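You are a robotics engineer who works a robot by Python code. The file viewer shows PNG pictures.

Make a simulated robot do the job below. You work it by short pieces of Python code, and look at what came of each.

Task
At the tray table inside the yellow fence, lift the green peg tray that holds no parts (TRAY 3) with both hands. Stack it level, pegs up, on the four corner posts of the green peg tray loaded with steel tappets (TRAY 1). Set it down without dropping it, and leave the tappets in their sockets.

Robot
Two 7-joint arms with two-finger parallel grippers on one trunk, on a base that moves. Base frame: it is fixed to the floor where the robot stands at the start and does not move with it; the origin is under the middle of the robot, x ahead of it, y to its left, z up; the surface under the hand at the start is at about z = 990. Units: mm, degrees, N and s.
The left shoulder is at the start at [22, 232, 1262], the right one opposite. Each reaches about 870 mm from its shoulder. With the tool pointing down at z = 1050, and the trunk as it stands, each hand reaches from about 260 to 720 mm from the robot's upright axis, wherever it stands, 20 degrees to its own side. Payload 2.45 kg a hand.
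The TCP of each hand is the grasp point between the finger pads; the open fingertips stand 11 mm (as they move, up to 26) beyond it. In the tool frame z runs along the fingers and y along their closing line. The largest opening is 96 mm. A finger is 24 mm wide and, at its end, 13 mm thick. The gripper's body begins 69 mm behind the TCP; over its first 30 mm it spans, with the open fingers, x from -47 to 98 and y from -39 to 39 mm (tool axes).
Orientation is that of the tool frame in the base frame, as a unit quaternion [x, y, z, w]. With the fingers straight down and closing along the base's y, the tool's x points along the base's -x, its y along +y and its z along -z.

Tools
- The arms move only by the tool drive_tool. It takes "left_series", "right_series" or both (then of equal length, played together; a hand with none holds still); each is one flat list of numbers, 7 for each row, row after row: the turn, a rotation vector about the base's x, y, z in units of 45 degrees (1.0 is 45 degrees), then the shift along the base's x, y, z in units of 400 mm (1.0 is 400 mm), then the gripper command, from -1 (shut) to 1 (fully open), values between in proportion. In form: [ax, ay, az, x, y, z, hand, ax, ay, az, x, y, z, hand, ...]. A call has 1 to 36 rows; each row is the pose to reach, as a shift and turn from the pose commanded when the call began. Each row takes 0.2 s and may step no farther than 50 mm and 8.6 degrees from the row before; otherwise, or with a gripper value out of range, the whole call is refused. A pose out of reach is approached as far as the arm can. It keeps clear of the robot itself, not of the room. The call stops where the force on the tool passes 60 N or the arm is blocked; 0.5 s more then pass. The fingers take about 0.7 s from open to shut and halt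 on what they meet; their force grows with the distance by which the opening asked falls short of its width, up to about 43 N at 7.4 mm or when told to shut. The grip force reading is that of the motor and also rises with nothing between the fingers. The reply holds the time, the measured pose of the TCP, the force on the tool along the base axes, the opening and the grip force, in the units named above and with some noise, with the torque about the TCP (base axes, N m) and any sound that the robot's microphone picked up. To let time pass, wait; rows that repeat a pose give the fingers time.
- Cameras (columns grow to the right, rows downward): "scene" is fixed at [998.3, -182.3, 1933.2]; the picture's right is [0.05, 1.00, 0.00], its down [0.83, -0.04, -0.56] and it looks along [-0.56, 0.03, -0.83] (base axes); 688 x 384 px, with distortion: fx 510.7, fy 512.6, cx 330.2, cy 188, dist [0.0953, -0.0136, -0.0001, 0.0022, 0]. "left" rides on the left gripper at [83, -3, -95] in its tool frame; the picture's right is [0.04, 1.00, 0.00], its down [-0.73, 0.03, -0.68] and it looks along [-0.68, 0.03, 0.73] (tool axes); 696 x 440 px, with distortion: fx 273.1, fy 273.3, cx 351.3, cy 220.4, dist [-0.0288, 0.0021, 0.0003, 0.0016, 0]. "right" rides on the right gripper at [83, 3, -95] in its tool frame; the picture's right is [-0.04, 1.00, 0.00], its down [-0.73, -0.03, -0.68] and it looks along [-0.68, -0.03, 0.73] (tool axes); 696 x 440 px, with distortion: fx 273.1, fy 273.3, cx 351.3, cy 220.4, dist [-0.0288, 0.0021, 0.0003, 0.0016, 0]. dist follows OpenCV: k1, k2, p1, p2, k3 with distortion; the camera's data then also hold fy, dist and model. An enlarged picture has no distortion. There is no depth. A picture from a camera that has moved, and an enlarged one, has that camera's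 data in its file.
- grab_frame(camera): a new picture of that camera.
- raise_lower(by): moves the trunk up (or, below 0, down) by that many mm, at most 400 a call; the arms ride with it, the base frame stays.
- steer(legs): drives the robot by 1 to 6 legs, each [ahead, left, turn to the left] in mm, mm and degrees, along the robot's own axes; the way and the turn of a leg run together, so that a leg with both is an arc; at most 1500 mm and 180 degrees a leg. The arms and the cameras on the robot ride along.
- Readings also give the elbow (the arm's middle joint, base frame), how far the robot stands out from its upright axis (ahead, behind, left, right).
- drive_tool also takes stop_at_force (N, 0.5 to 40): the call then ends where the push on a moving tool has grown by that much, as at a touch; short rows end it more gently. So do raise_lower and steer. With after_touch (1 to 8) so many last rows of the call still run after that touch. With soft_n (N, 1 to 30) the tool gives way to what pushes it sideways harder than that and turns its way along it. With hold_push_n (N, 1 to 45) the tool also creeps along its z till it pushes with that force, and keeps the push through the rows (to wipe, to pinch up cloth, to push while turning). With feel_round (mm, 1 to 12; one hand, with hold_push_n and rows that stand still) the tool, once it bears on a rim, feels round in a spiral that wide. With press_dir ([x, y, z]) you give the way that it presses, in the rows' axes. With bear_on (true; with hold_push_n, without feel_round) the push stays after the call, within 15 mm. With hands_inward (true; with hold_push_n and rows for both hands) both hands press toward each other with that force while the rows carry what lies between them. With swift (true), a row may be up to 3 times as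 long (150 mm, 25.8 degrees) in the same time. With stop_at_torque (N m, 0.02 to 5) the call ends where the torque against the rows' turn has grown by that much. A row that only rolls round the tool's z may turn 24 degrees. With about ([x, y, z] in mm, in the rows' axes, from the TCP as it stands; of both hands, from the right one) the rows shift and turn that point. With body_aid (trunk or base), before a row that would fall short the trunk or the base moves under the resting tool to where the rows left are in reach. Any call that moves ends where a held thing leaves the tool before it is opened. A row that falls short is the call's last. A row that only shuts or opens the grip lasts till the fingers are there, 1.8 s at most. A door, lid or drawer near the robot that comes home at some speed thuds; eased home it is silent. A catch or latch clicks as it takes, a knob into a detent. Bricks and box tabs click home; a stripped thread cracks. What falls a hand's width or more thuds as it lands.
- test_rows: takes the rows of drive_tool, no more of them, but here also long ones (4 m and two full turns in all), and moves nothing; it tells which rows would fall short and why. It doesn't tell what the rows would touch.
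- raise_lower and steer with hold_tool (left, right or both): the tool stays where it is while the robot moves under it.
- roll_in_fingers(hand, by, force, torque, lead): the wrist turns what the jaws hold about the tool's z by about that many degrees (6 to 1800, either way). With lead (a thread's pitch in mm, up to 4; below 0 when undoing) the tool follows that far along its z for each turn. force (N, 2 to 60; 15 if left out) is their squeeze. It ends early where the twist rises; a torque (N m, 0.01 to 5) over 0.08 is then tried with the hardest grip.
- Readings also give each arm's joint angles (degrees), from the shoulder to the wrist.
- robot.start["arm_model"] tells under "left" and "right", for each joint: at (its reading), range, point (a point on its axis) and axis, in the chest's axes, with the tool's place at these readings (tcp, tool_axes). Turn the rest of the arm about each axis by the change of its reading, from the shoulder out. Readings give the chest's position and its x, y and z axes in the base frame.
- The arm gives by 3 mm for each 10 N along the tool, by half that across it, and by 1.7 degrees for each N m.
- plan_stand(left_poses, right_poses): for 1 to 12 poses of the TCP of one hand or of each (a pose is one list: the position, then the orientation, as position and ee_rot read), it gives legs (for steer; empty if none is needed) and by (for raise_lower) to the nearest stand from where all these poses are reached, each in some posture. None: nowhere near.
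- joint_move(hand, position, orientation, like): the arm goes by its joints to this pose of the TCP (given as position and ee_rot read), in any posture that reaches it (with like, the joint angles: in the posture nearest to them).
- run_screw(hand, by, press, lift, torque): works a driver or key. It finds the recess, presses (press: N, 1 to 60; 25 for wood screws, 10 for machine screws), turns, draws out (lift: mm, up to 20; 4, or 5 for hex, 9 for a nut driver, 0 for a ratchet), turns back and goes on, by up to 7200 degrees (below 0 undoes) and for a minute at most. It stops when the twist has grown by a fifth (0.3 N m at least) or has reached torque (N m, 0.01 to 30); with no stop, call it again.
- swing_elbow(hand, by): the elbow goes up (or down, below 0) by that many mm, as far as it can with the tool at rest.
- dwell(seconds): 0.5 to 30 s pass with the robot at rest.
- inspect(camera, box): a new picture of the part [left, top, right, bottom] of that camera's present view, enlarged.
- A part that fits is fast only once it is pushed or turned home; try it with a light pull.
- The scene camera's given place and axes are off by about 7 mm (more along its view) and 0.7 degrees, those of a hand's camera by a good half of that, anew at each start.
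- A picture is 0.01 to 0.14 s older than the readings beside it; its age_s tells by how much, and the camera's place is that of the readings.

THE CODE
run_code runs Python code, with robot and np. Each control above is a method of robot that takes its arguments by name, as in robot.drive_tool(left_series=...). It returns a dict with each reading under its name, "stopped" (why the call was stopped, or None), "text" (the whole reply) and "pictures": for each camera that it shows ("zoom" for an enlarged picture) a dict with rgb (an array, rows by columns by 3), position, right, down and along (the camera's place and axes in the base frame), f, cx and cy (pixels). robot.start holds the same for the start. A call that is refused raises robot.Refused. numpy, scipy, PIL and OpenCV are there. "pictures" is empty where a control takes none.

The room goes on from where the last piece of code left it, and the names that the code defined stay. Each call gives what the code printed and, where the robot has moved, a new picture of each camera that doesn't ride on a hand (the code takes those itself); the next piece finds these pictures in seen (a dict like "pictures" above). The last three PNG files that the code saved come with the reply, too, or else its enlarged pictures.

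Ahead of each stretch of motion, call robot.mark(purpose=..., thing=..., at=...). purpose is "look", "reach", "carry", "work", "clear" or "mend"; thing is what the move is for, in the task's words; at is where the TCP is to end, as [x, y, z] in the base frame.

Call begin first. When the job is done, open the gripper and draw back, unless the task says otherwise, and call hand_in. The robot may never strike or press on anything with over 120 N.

Request:
begin()

```text
The code runs in /workdir/runs/start0.
time_s: 0.0
left_position: [223.4, 437.0, 1301.2]
left_ee_rot: [0.001, 1.0, 0.0, -0.001]
left_contact_force: [1.0, -0.3, 0.5]
left_wrist_torque: [0.02, 0.02, 0.0]
left_gripper_width: 95.9
left_grasp_force: 0.1
left_joint angles: [151.0, -23.5, 98.9, 121.3, -146.4, -79.2, -87.3]
left_elbow: [184.8, 119.8, 1546.2]
right_position: [321.6, -210.6, 1332.5]
right_ee_rot: [0.0, 1.0, -0.001, -0.002]
right_contact_force: [0.1, -0.4, -0.7]
right_wrist_torque: [0.01, -0.01, -0.02]
right_gripper_width: 95.9
right_grasp_force: 0.0
right_joint angles: [119.9, 49.7, -72.6, 115.0, -52.9, 115.2, -103.0]
right_elbow: [229.2, -476.9, 1388.0]
trunk travel left (down, up): [-429.0, 138.0]
robot x, y, heading: [1.2, -0.3, -0.2]
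stands out: [368.0, 276.0, 506.0, 549.0]
chest position: [4.9, -1.7, 1261.2]
chest axes: [[0.9999, 0.0, -0.0136], [0.0, 1.0, 0.0007], [0.0136, -0.0007, 0.9999]]
at 0 s; pictures: scene
```

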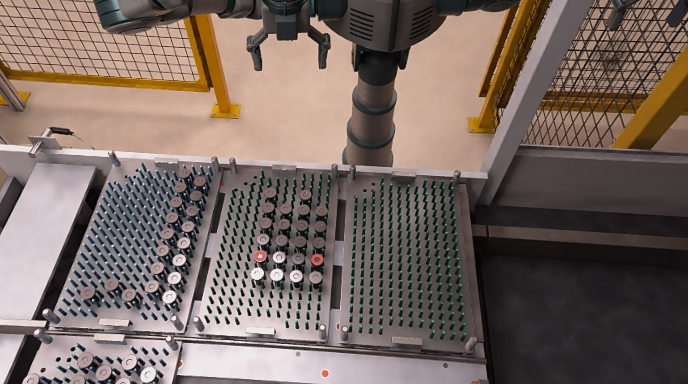

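```python
from PIL import Image
import cv2
print(robot.start.keys())
print(robot.start['arm_model'])
s=robot.start['pictures']['scene']
print({k:v for k,v in s.items() if k!='rgb'})
def save(p,name,scale=1):
    im=Image.fromarray(p['rgb'])
    if scale!=1: im=im.resize((int(im.width*scale),int(im.height*scale)),Image.LANCZOS)
    im.save(name)
save(s,'s0.png',2)
l=robot.grab_frame(camera='left'); r=robot.grab_frame(camera='right')
print(l['text'])
save(l['pictures']['left'],'l0.png',1.5);save(r['pictures']['right'],'r0.png',1.5)
print({k:v for k,v in r['pictures']['right'].items() if k!='rgb'})
```

```text
dict_keys(['stopped', 'text', 'time_s', 'left_position', 'left_ee_rot', 'left_contact_force', 'left_wrist_torque', 'left_gripper_width', 'left_grasp_force', 'left_joint angles', 'left_elbow', 'right_position', 'right_ee_rot', 'right_contact_force', 'right_wrist_torque', 'right_gripper_width', 'right_grasp_force', 'right_joint angles', 'right_elbow', 'trunk travel left (down, up)', 'robot x, y, heading', 'stands out', 'chest position', 'chest axes', 'pictures', 'arm_model'])
{'left': {'at': [151.03, -23.51, 98.92, 121.28, -146.43, -79.25, -87.31], 'range': [[-66.0, 170.0], [-23.0, 147.0], [-147.0, 147.0], [2.0, 144.0], [-164.0, 164.0], [-115.0, 115.0], [-172.0, 172.0]], 'point': [[16.6, 162.3, 1.1], [16.6, 233.3, 1.1], [62.1, 192.3, 83.8], [178.2, 124.1, 285.1], [199.8, 227.5, 291.3], [210.4, 438.9, 251.1], [211.2, 438.9, 196.2]], 'axis': [[0.0, -1.0, 0.0007], [-0.8761, 0.0003, 0.482], [-0.442, 0.3984, -0.8037], [-0.8357, 0.1426, 0.5303], [-0.049, -0.9812, 0.1866], [0.9988, -0.0469, 0.0154], [-0.0154, 0.0008, 0.9999]], 'slides': [False, False, False, False, False, False, False], 'tcp': [213.5, 438.7, 44.6], 'tool_axes': [[-0.9999, 0.0, -0.0154], [0.0001, 1.0, -0.0008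], [0.0154, -0.0008, -0.9999]]}, 'right': {'at': [119.87, 49.69, -72.55, 115.04, -52.87, 115.15, -103.04], 'range': [[-66.0, 170.0], [-23.0, 147.0], [-147.0, 147.0], [2.0, 144.0], [-164.0, 164.0], [-115.0, 115.0], [-172.0, 172.0]], 'point': [[16.6, -160.5, 1.3], [16.6, -231.5, 1.4], [74.3, -310.0, 34.8], [223.4, -474.3, 131.6], [265.1, -398.0, 191.9], [307.7, -207.9, 284.0], [308.5, -208.0, 229.0]], 'axis': [[0.0, -1.0, 0.0007], [0.5004, -0.0006, -0.8658], [0.5601, -0.7623, 0.3243], [-0.6753, -0.1935, 0.7117], [0.1976, 0.8822, 0.4274], [-0.9741, 0.2255, -0.015], [0.0152, -0.0007, -0.9999]], 'slides': [False, False, False, False, False, False, False], 'tcp': [310.8, -208.1, 77.4], 'tool_axes': [[-0.9999, -0.0001, -0.0152], [-0.0001, 1.0, -0.0007], [0.0152, -0.0007, -0.9999]]}}
{'position': array([ 998.3, -182.3, 1933.2]), 'right': array([0.054 , 0.9985, 0.    ]), 'down': array([ 0.8292, -0.0448, -0.5571]), 'along': array([-0.5563,  0.0301, -0.8305]), 'f': 510.7, 'cx': 330.2, 'cy': 188.0, 'fy': 512.6, 'dist': array([ 0.0953, -0.0136, -0.0001,  0.0022,  0.    ]), 'model': 'radial', 'age_s': 0.095}
taken
{'position': array([ 238.7, -206.4, 1426.5]), 'right': array([0.0399, 0.9992, 0.001 ]), 'down': array([ 0.7335, -0.0301,  0.6791]), 'along': array([ 0.6786, -0.0263, -0.7341]), 'f': 273.1, 'cx': 351.3, 'cy': 220.4, 'fy': 273.3, 'dist': array([-0.0288,  0.0021,  0.0003,  0.0016,  0.    ]), 'model': 'radial', 'age_s': 0.025}
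at 0 s; pictures: s0.png, l0.png, r0.png
```

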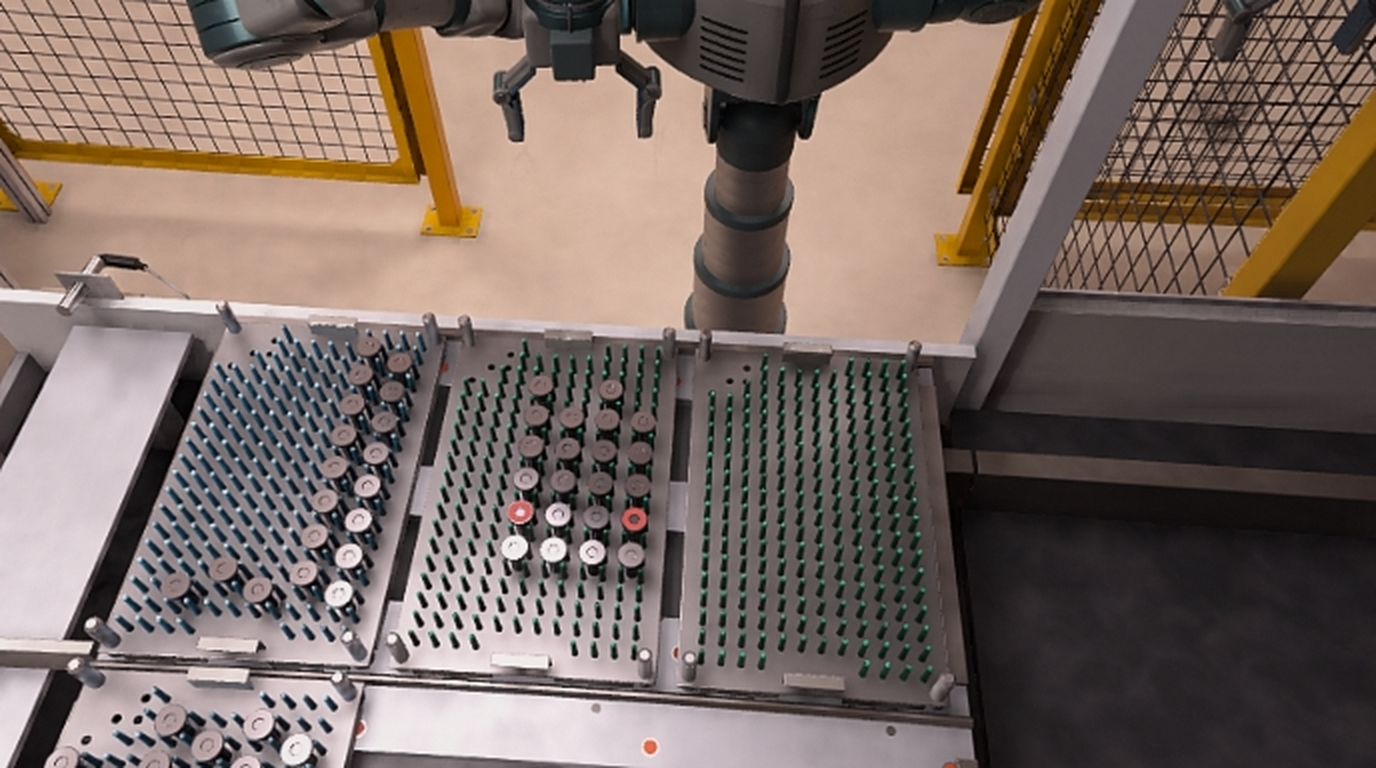

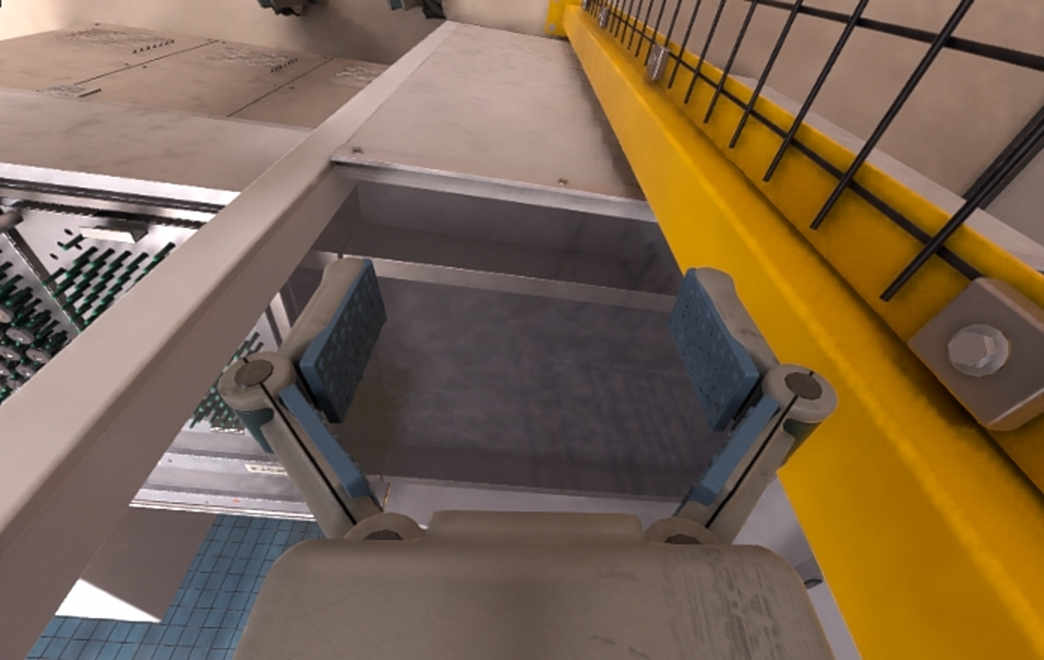

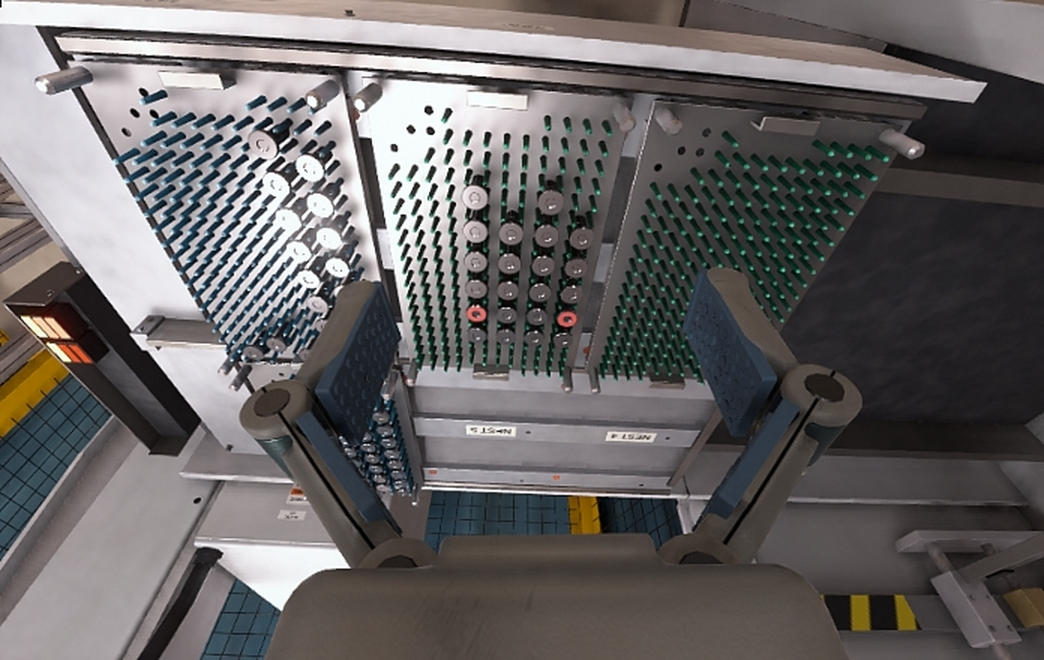

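```python
R0=r['pictures']['right']; L0=l['pictures']['left']; S0=s
def zoom(cam,box,name):
    z=robot.inspect(camera=cam,box=box)['pictures']['zoom']
    save(z,name)
    return z
z1=zoom('scene',[320,150,500,250],'z1.png')
z2=zoom('scene',[320,284,500,384],'z2.png')
z3=zoom('right',[420,40,640,180],'z3.png')
print({k:(v if k!='rgb' else v.shape) for k,v in z1.items()})
print({k:(v if k!='rgb' else v.shape) for k,v in z3.items()})
```

```text
{'position': array([ 998.3, -182.3, 1933.2]), 'right': array([0.054 , 0.9985, 0.    ]), 'down': array([ 0.8292, -0.0448, -0.5571]), 'along': array([-0.5563,  0.0301, -0.8305]), 'f': 1960.7, 'cx': 41.6, 'cy': 145.2, 'age_s': 0.095, 'rgb': (382, 688, 3)}
{'position': array([ 238.7, -206.4, 1426.5]), 'right': array([0.0399, 0.9992, 0.001 ]), 'down': array([ 0.7335, -0.0301,  0.6791]), 'along': array([ 0.6786, -0.0263, -0.7341]), 'f': 816.7, 'cx': -203.2, 'cy': 561.4, 'age_s': 0.025, 'rgb': (441, 696, 3)}
at 0 s; pictures: z1.png, z2.png, z3.png
```

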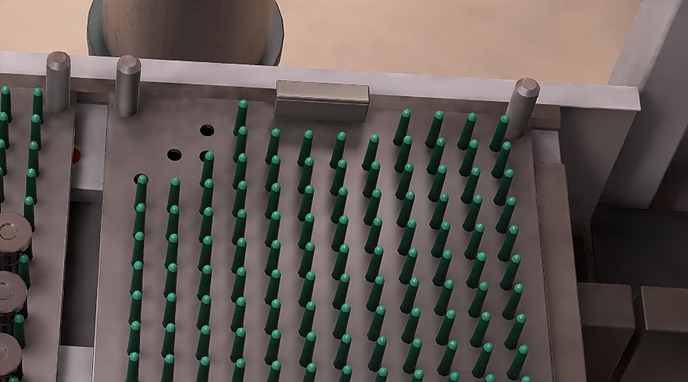

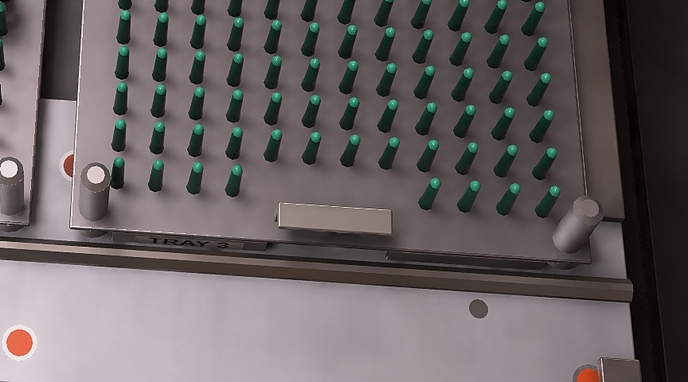

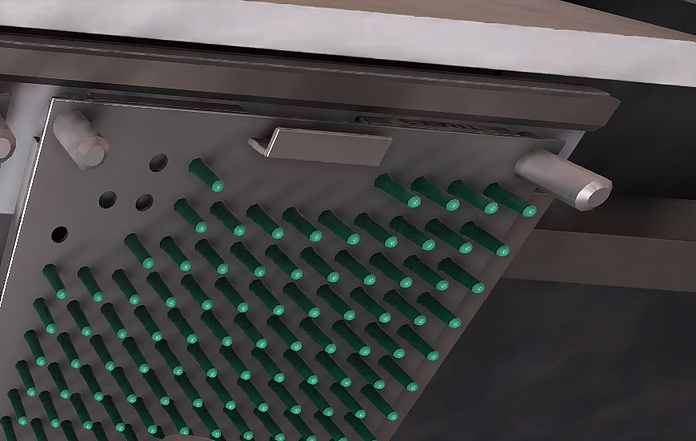

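```python
def zoomb(cam,box,name,sc=2):
    z=robot.inspect(camera=cam,box=box)['pictures']['zoom']
    save(z,name,sc)
    return z
za=zoomb('scene',[370,155,440,195],'z1.png')
zb=zoomb('scene',[370,320,440,360],'z2.png')
zc=zoomb('right',[480,60,570,117],'z3.png')
```

```text
at 0 s; pictures: z1.png, z2.png, z3.png
```

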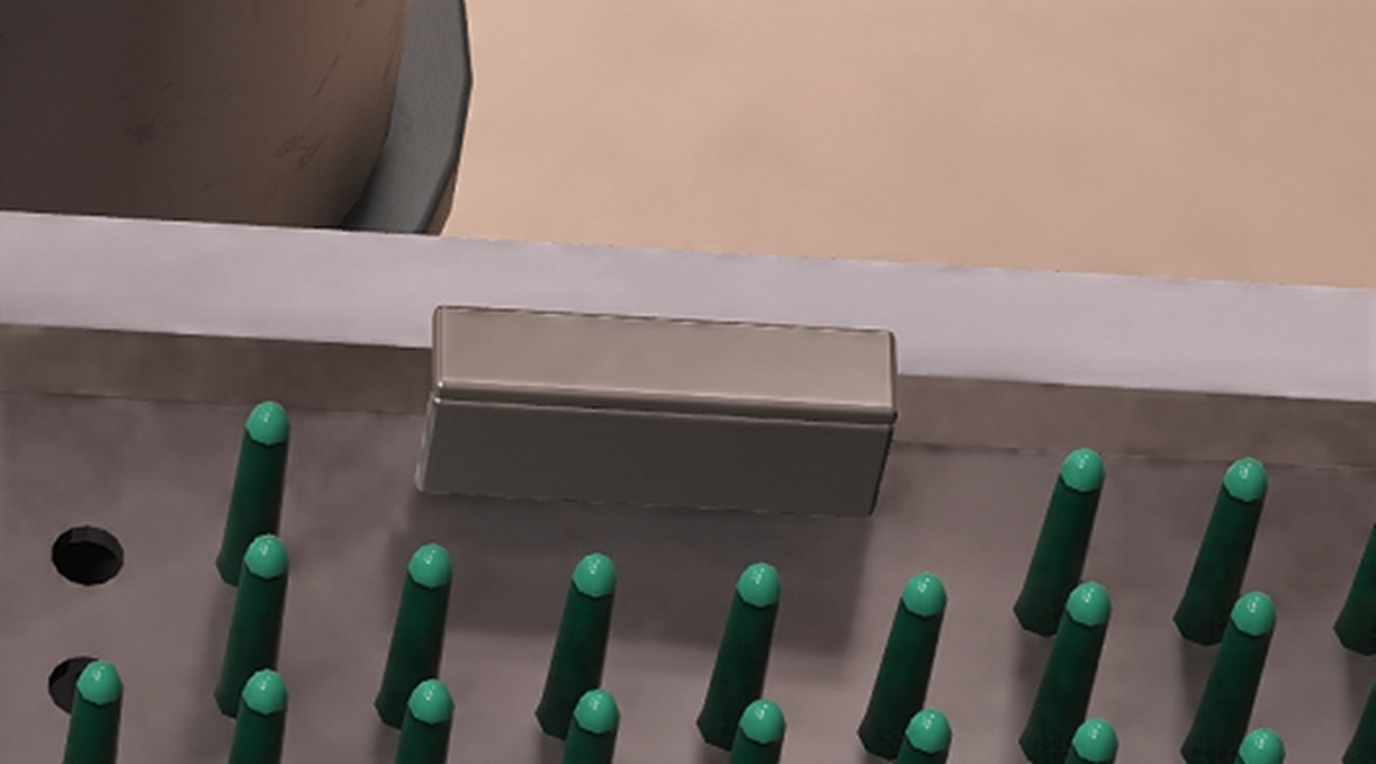

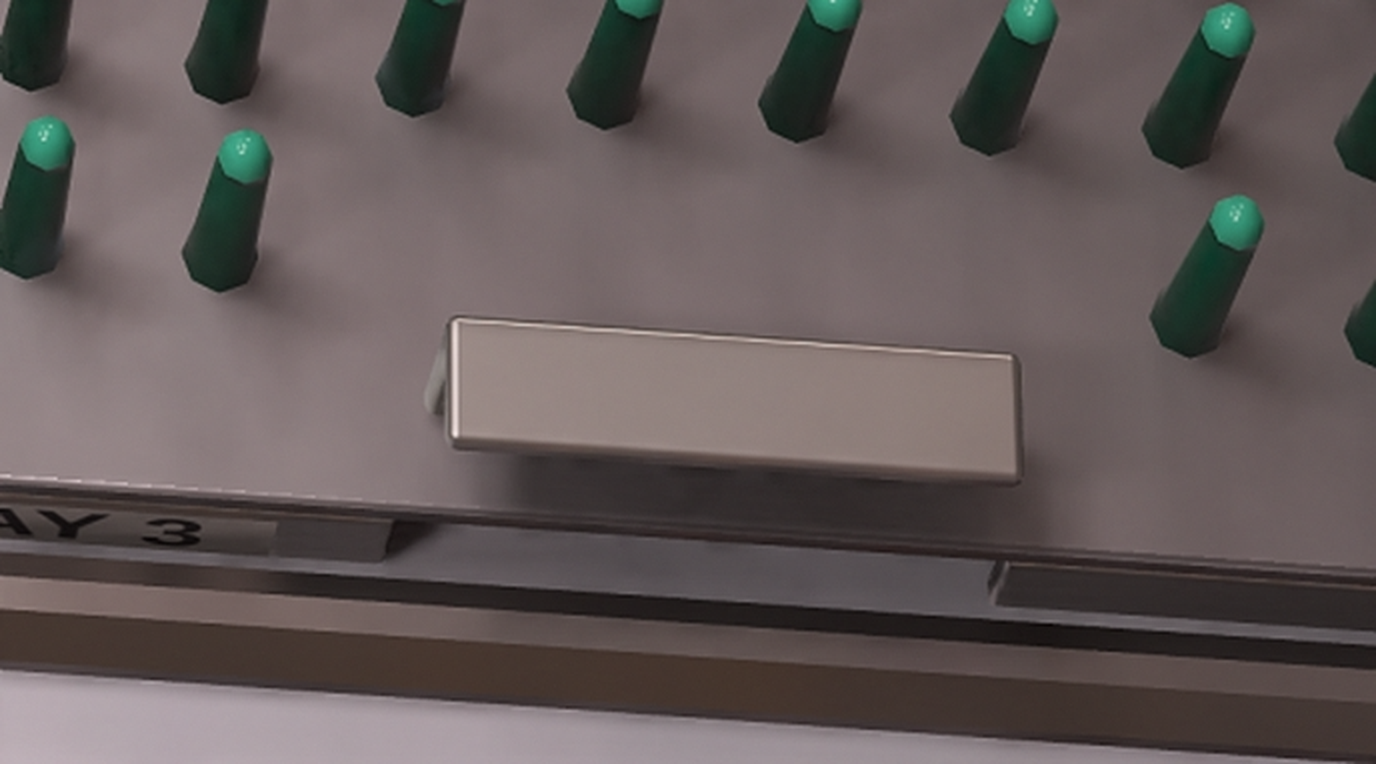

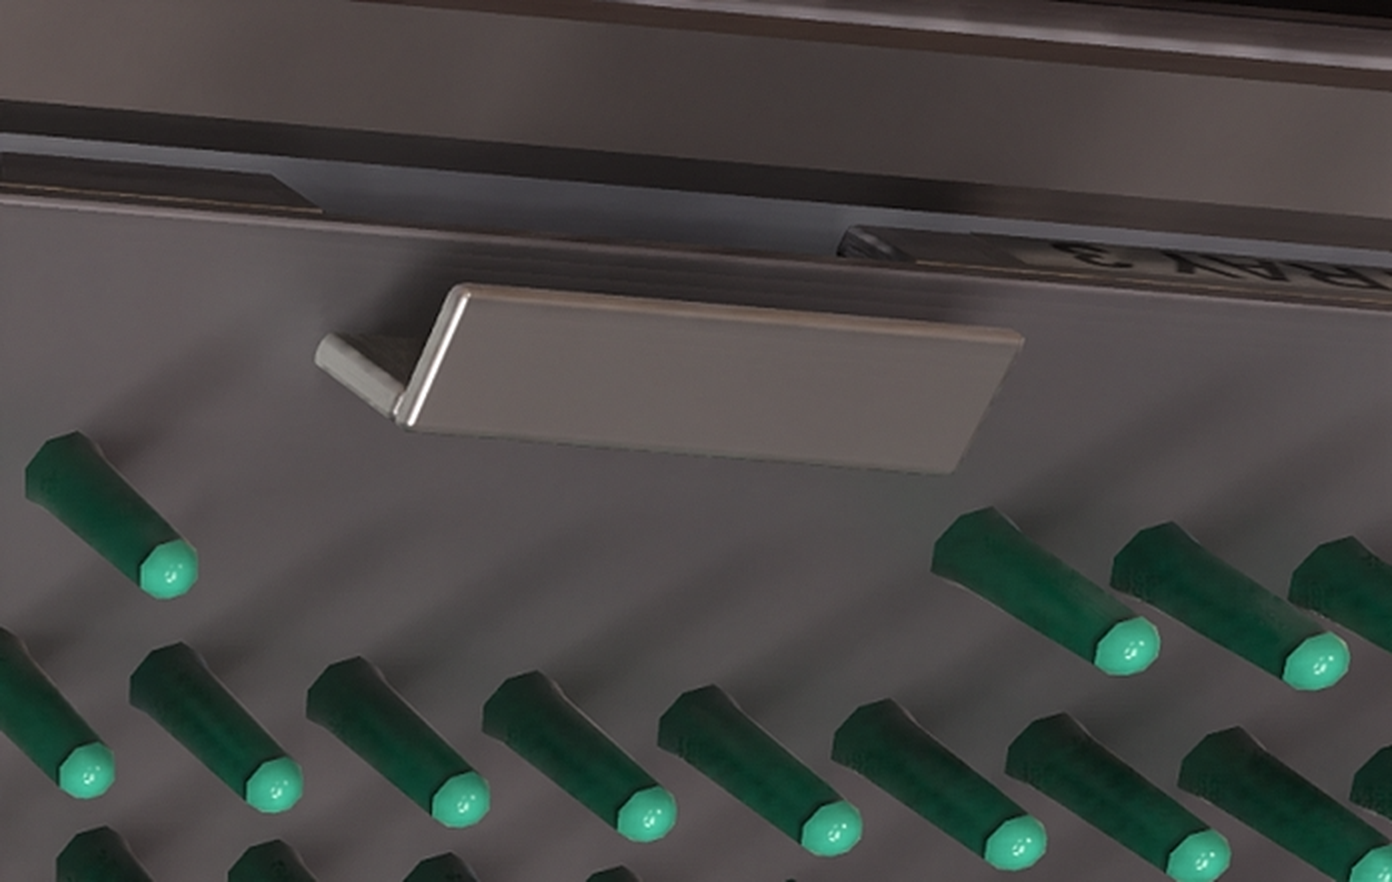

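```python
zd=zoomb('scene',[215,140,365,224],'z1.png')
ze=zoomb('scene',[180,280,360,380],'z2.png')
zf=zoomb('right',[225,20,455,165],'z3.png')
```

```text
at 0 s; pictures: z1.png, z2.png, z3.png
```

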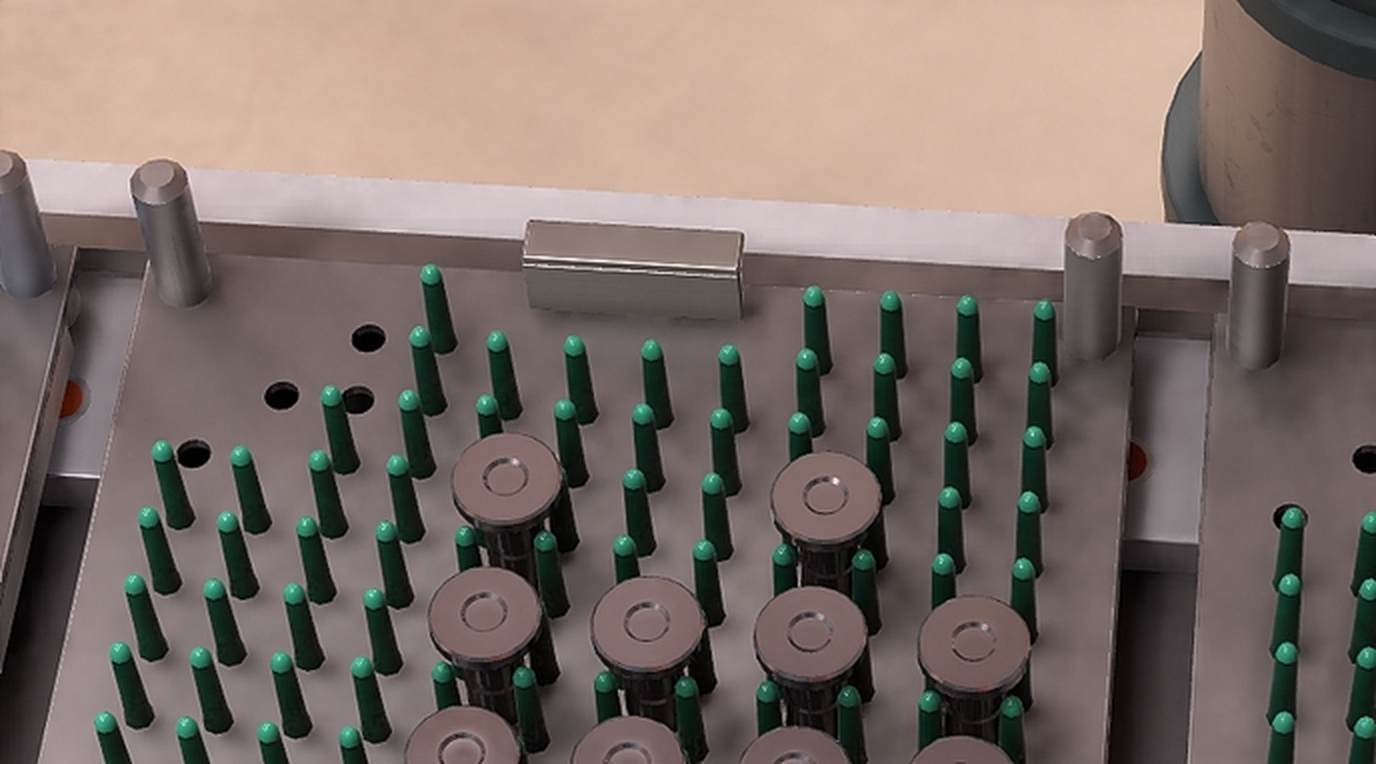

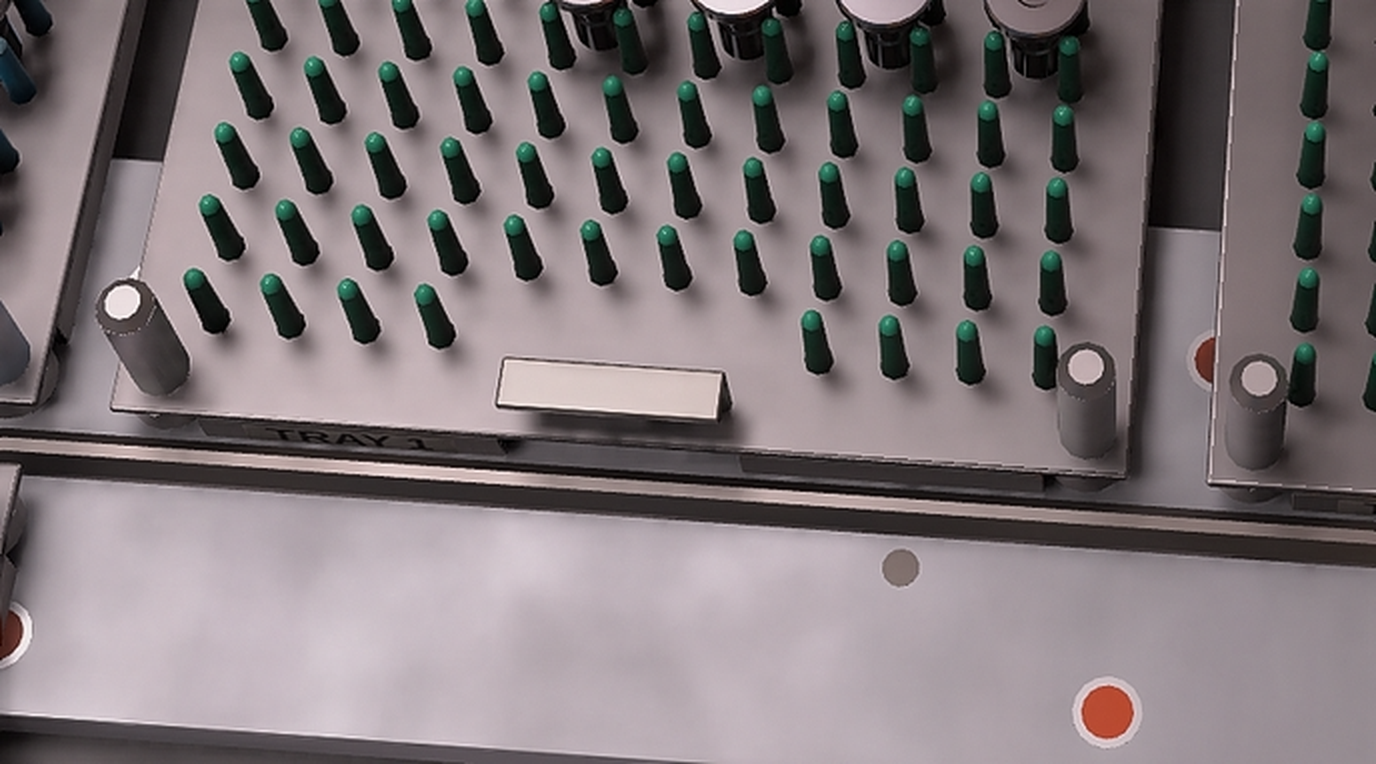

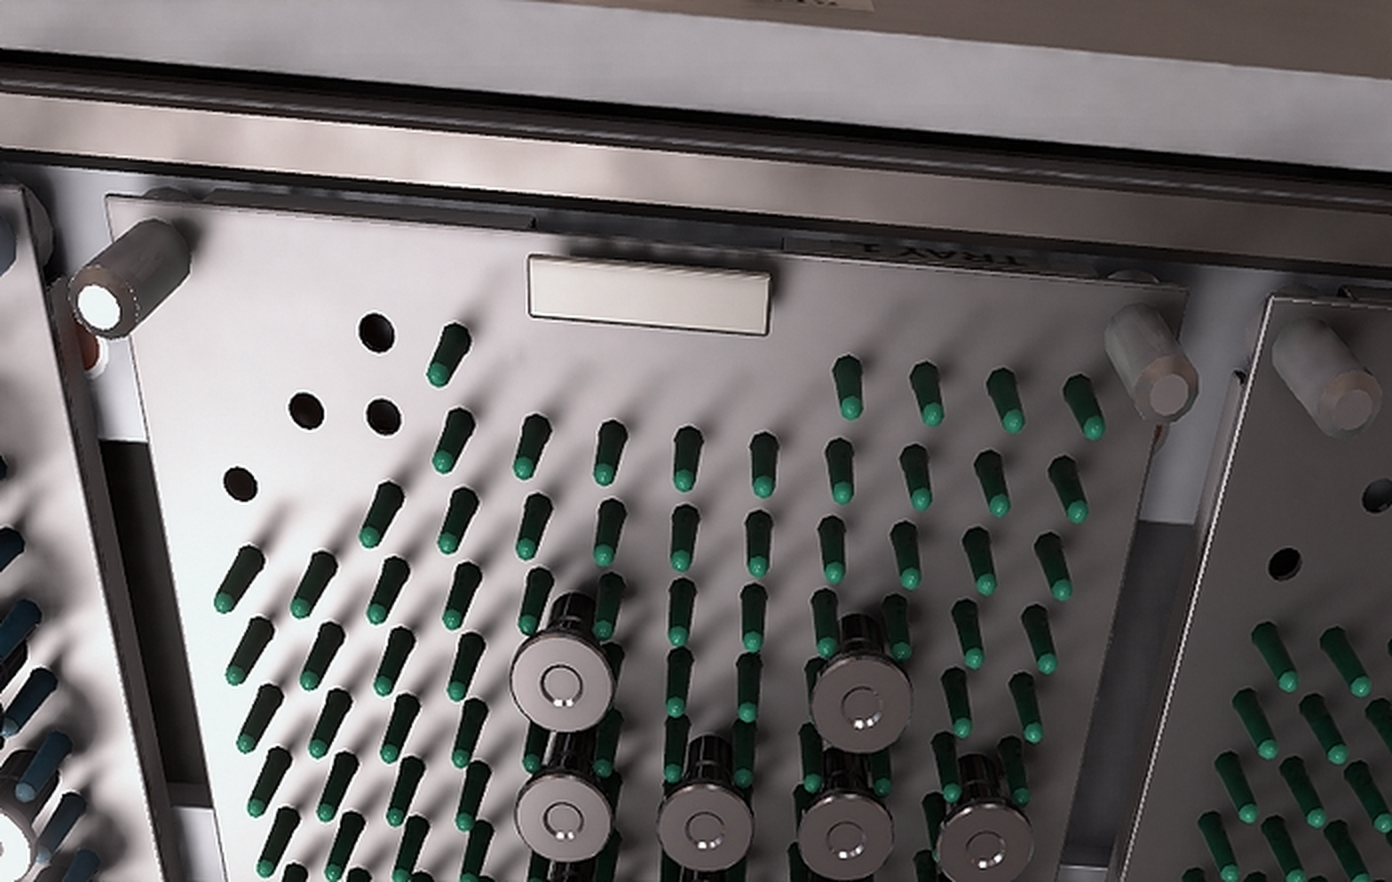

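```python
def ray(p,u,v):
    if 'dist' in p:
        K=np.array([[p['f'],0,p['cx']],[0,p['fy'],p['cy']],[0,0,1]])
        x,y=cv2.undistortPoints(np.array([[[u,v]]],float),K,np.array(p['dist']))[0,0]
    else:
        x=(u-p['cx'])/p['f'];y=(v-p['cy'])/p['f']
    d=np.array(p['along'])+x*np.array(p['right'])+y*np.array(p['down'])
    return np.array(p['position'],float),d/np.linalg.norm(d)
def proj(p,P):
    d=np.array(P,float)-p['position']
    x=d@p['right']/(d@p['along']);y=d@p['down']/(d@p['along'])
    if 'dist' in p:
        k1,k2,p1,p2,k3=p['dist'];r2=x*x+y*y;c=1+k1*r2+k2*r2*r2
        xd=x*c+2*p1*x*y+p2*(r2+2*x*x);yd=y*c+p1*(r2+2*y*y)+2*p2*x*y
        return np.array([p['f']*xd+p['cx'],p['fy']*yd+p['cy']])
    return np.array([p['f']*x+p['cx'],p['f']*y+p['cy']])
def tri(*rays):
    A=np.zeros((3,3));b=np.zeros(3)
    for o,d in rays:
        M=np.eye(3)-np.outer(d,d);A+=M;b+=M@o
    P=np.linalg.solve(A,b)
    return P,[round(float(np.linalg.norm(np.cross(P-o,d))),1) for o,d in rays]
def onz(rr,z):
    o,d=rr;return o+d*(z-o[2])/d[2]
def r2(p,u,v,sc=2): return ray(p,(u+.5)/sc-.5,(v+.5)/sc-.5)
np.set_printoptions(precision=1,suppress=True)
print('T1 near right post',tri(r2(zd,159,177),r2(zf,98,306)))
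print('T1 near left post',tri(r2(zd,1094,229),r2(zf,1168,396)))
print('T3 near right post',tri(r2(zd,1261,238),r2(zf,1352,410)))
print('T3 near left post',tri(ray(z1,528,86),ray(z3,597,195)))
print('T1 holes',tri(r2(zd,368,338),r2(zf,376,331)),tri(r2(zd,281,396),r2(zf,306,410)),tri(r2(zd,193,454),r2(zf,240,484)))
print('T1 handle',tri(r2(zd,528,221),r2(zf,529,255)),tri(r2(zd,743,232),r2(zf,771,272)),tri(r2(zd,524,262),r2(zf,529,316)),tri(r2(zd,743,273),r2(zf,768,334)))
print('T3 handle',tri(r2(za,438,308),r2(zc,463,290)),tri(r2(za,894,333),r2(zc,1022,340)),tri(r2(za,438,386),r2(zc,408,427)),tri(r2(za,894,412),r2(zc,954,472)))
print('T3 hole',tri(r2(za,87,555),ray(z3,158,163)))
zg=zoomb('right',[250,210,370,286],'z1.png')
zh=zoomb('right',[360,210,480,286],'z2.png')
zi=zoomb('left',[0,90,200,216],'z3.png')
```

```text
T1 near right post (array([ 322.9, -354. , 1050. ]), [3.7, 3.7])
T1 near left post (array([ 349.5, -131.2, 1054. ]), [6.9, 6.9])
T3 near right post (array([ 353.9,  -92. , 1054.9]), [7.5, 7.5])
T3 near left post (array([ 379.2,  126.9, 1056.4]), [9.1, 9.1])
T1 holes (array([ 340.7, -308.1, 1006.2]), [5.1, 5.1]) (array([ 357.2, -328.5, 1006.6]), [5.0, 5.0]) (array([ 373.5, -348.8, 1007.3]), [4.9, 4.9])
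T1 handle (array([ 322.3, -267.2, 1026.6]), [5.5, 5.5]) (array([ 327.9, -214.9, 1027.2]), [6.1, 6.1]) (array([ 334.3, -268.5, 1026.4]), [5.1, 5.1]) (array([ 340.2, -215.6, 1027.3]), [5.6, 5.6])
T3 handle (array([ 353.3,   -6.4, 1032. ]), [8.1, 8.1]) (array([ 359.4,   44.5, 1033.1]), [8.4, 8.4]) (array([ 364.6,   -7.8, 1032.6]), [8.2, 8.2]) (array([ 370.5,   43. , 1033.3]), [8.5, 8.5])
T3 hole (array([ 371.9,  -46.8, 1011.1]), [7.9, 7.9])
at 0 s; pictures: z1.png, z2.png, z3.png
```

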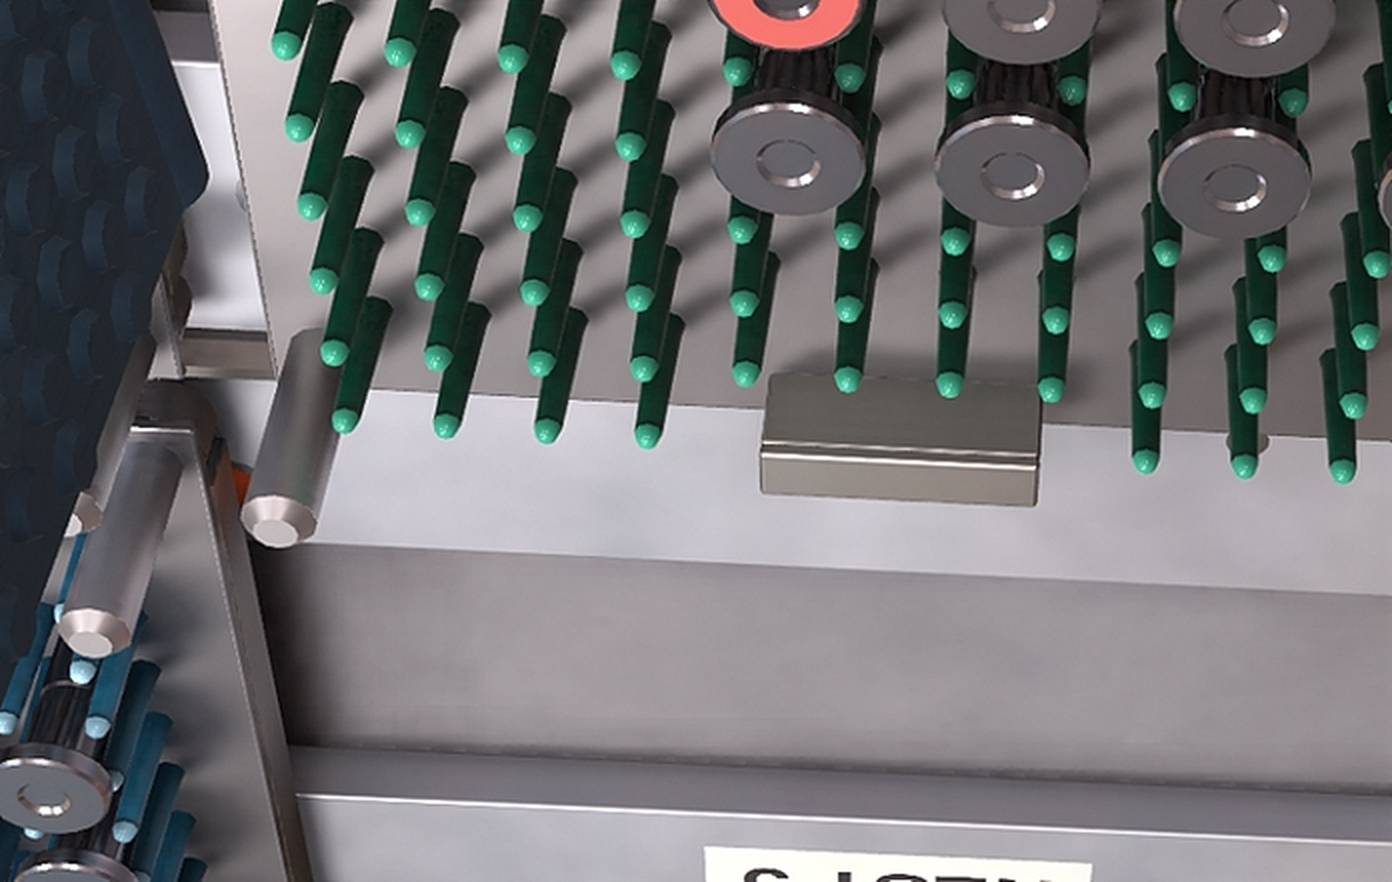

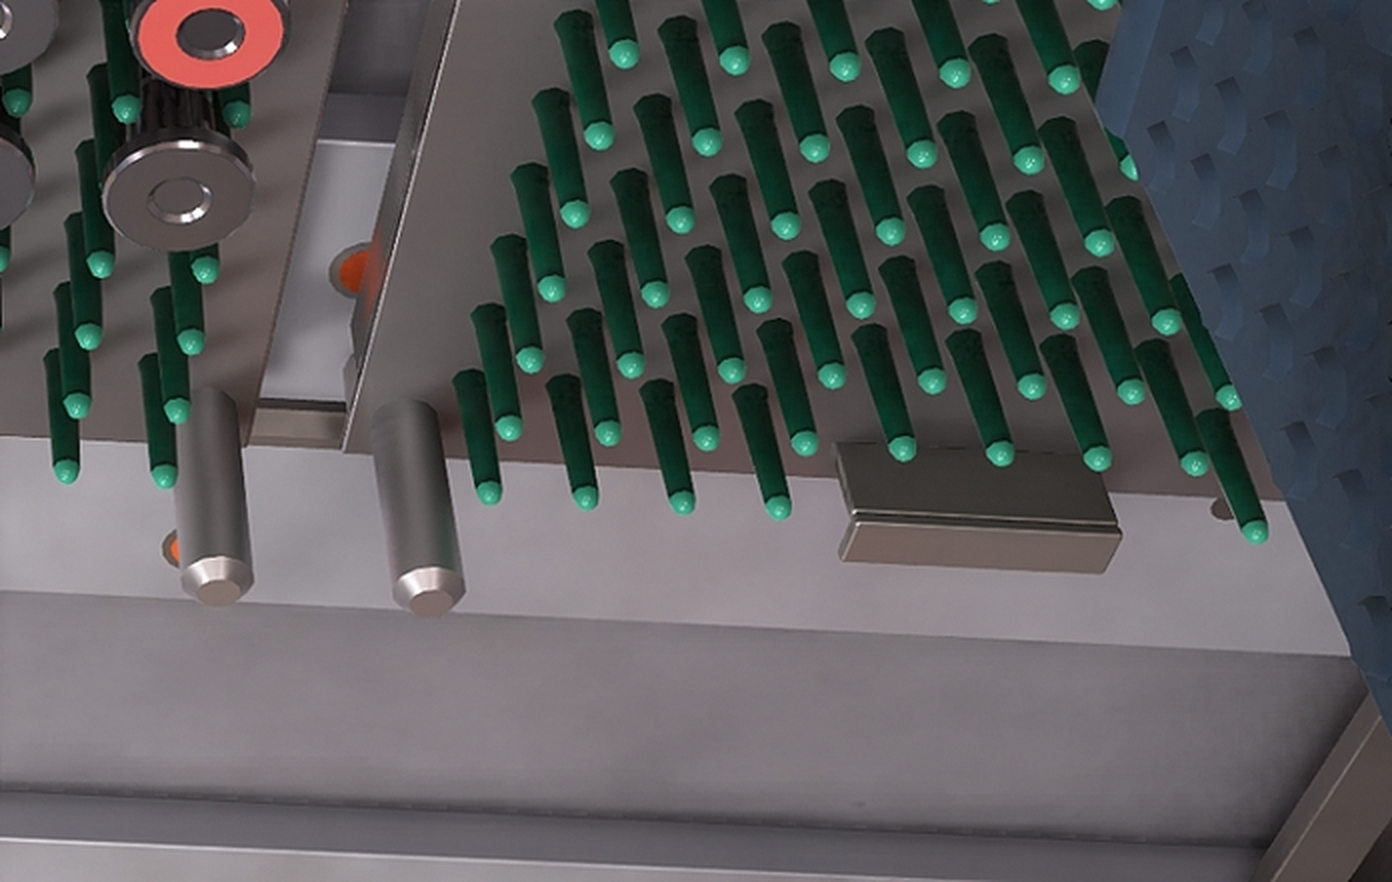

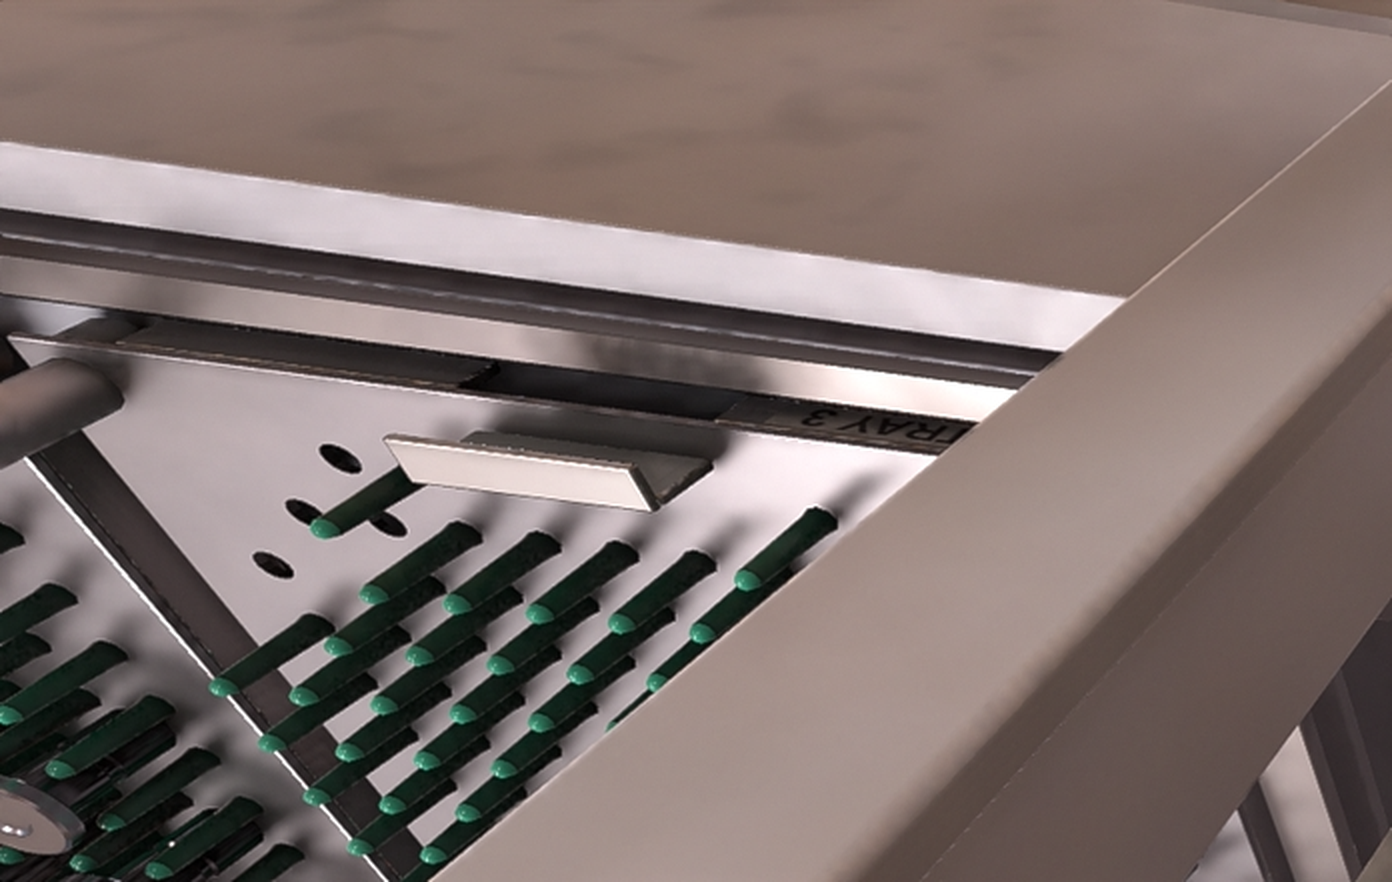

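```python
zj=zoomb('left',[120,0,420,190],'z1.png')
zk=zoomb('scene',[225,0,365,78],'z2.png')
zl=zoomb('scene',[400,0,688,220],'z3.png')
for uv in [(225,111),(481,125),(370,165)]:
    print(uv,onz(ray(S0,*uv),0))
print('T1 far right post',tri(r2(ze,122,300),r2(zg,277,532)))
print('T1 far left post',tri(r2(ze,1086,367),r2(zh,218,592)))
print('T3 far right post',tri(r2(ze,1260,378),r2(zh,431,602)))
print('T3 far handle',tri(r2(zb,455,320),r2(zh,857,523)),tri(r2(zb,1016,357),r2(zh,1118,535)),tri(r2(zb,455,440),r2(zh,842,559)),tri(r2(zb,1019,477),r2(zh,1104,572)))
```

```text
(225, 111) [-790.1 -616.8    0. ]
(481, 125) [-627.2  646.6    0. ]
(370, 165) [-415.9   81.3    0. ]
T1 far right post (array([ 674.9, -393.3, 1058.3]), [6.3, 6.3])
T1 far left post (array([ 700.3, -172.9, 1058.3]), [7.3, 7.3])
T3 far right post (array([ 704.5, -133.6, 1058.3]), [7.4, 7.4])
T3 far handle (array([ 713.5,  -49.1, 1034.5]), [8.0, 8.0]) (array([ 719.1,    1.7, 1034.3]), [8.0, 8.0]) (array([ 724.4,  -50.3, 1034.4]), [8.1, 8.1]) (array([ 730. ,    0.8, 1034.5]), [8.5, 8.5])
at 0 s; pictures: z1.png, z2.png, z3.png
```

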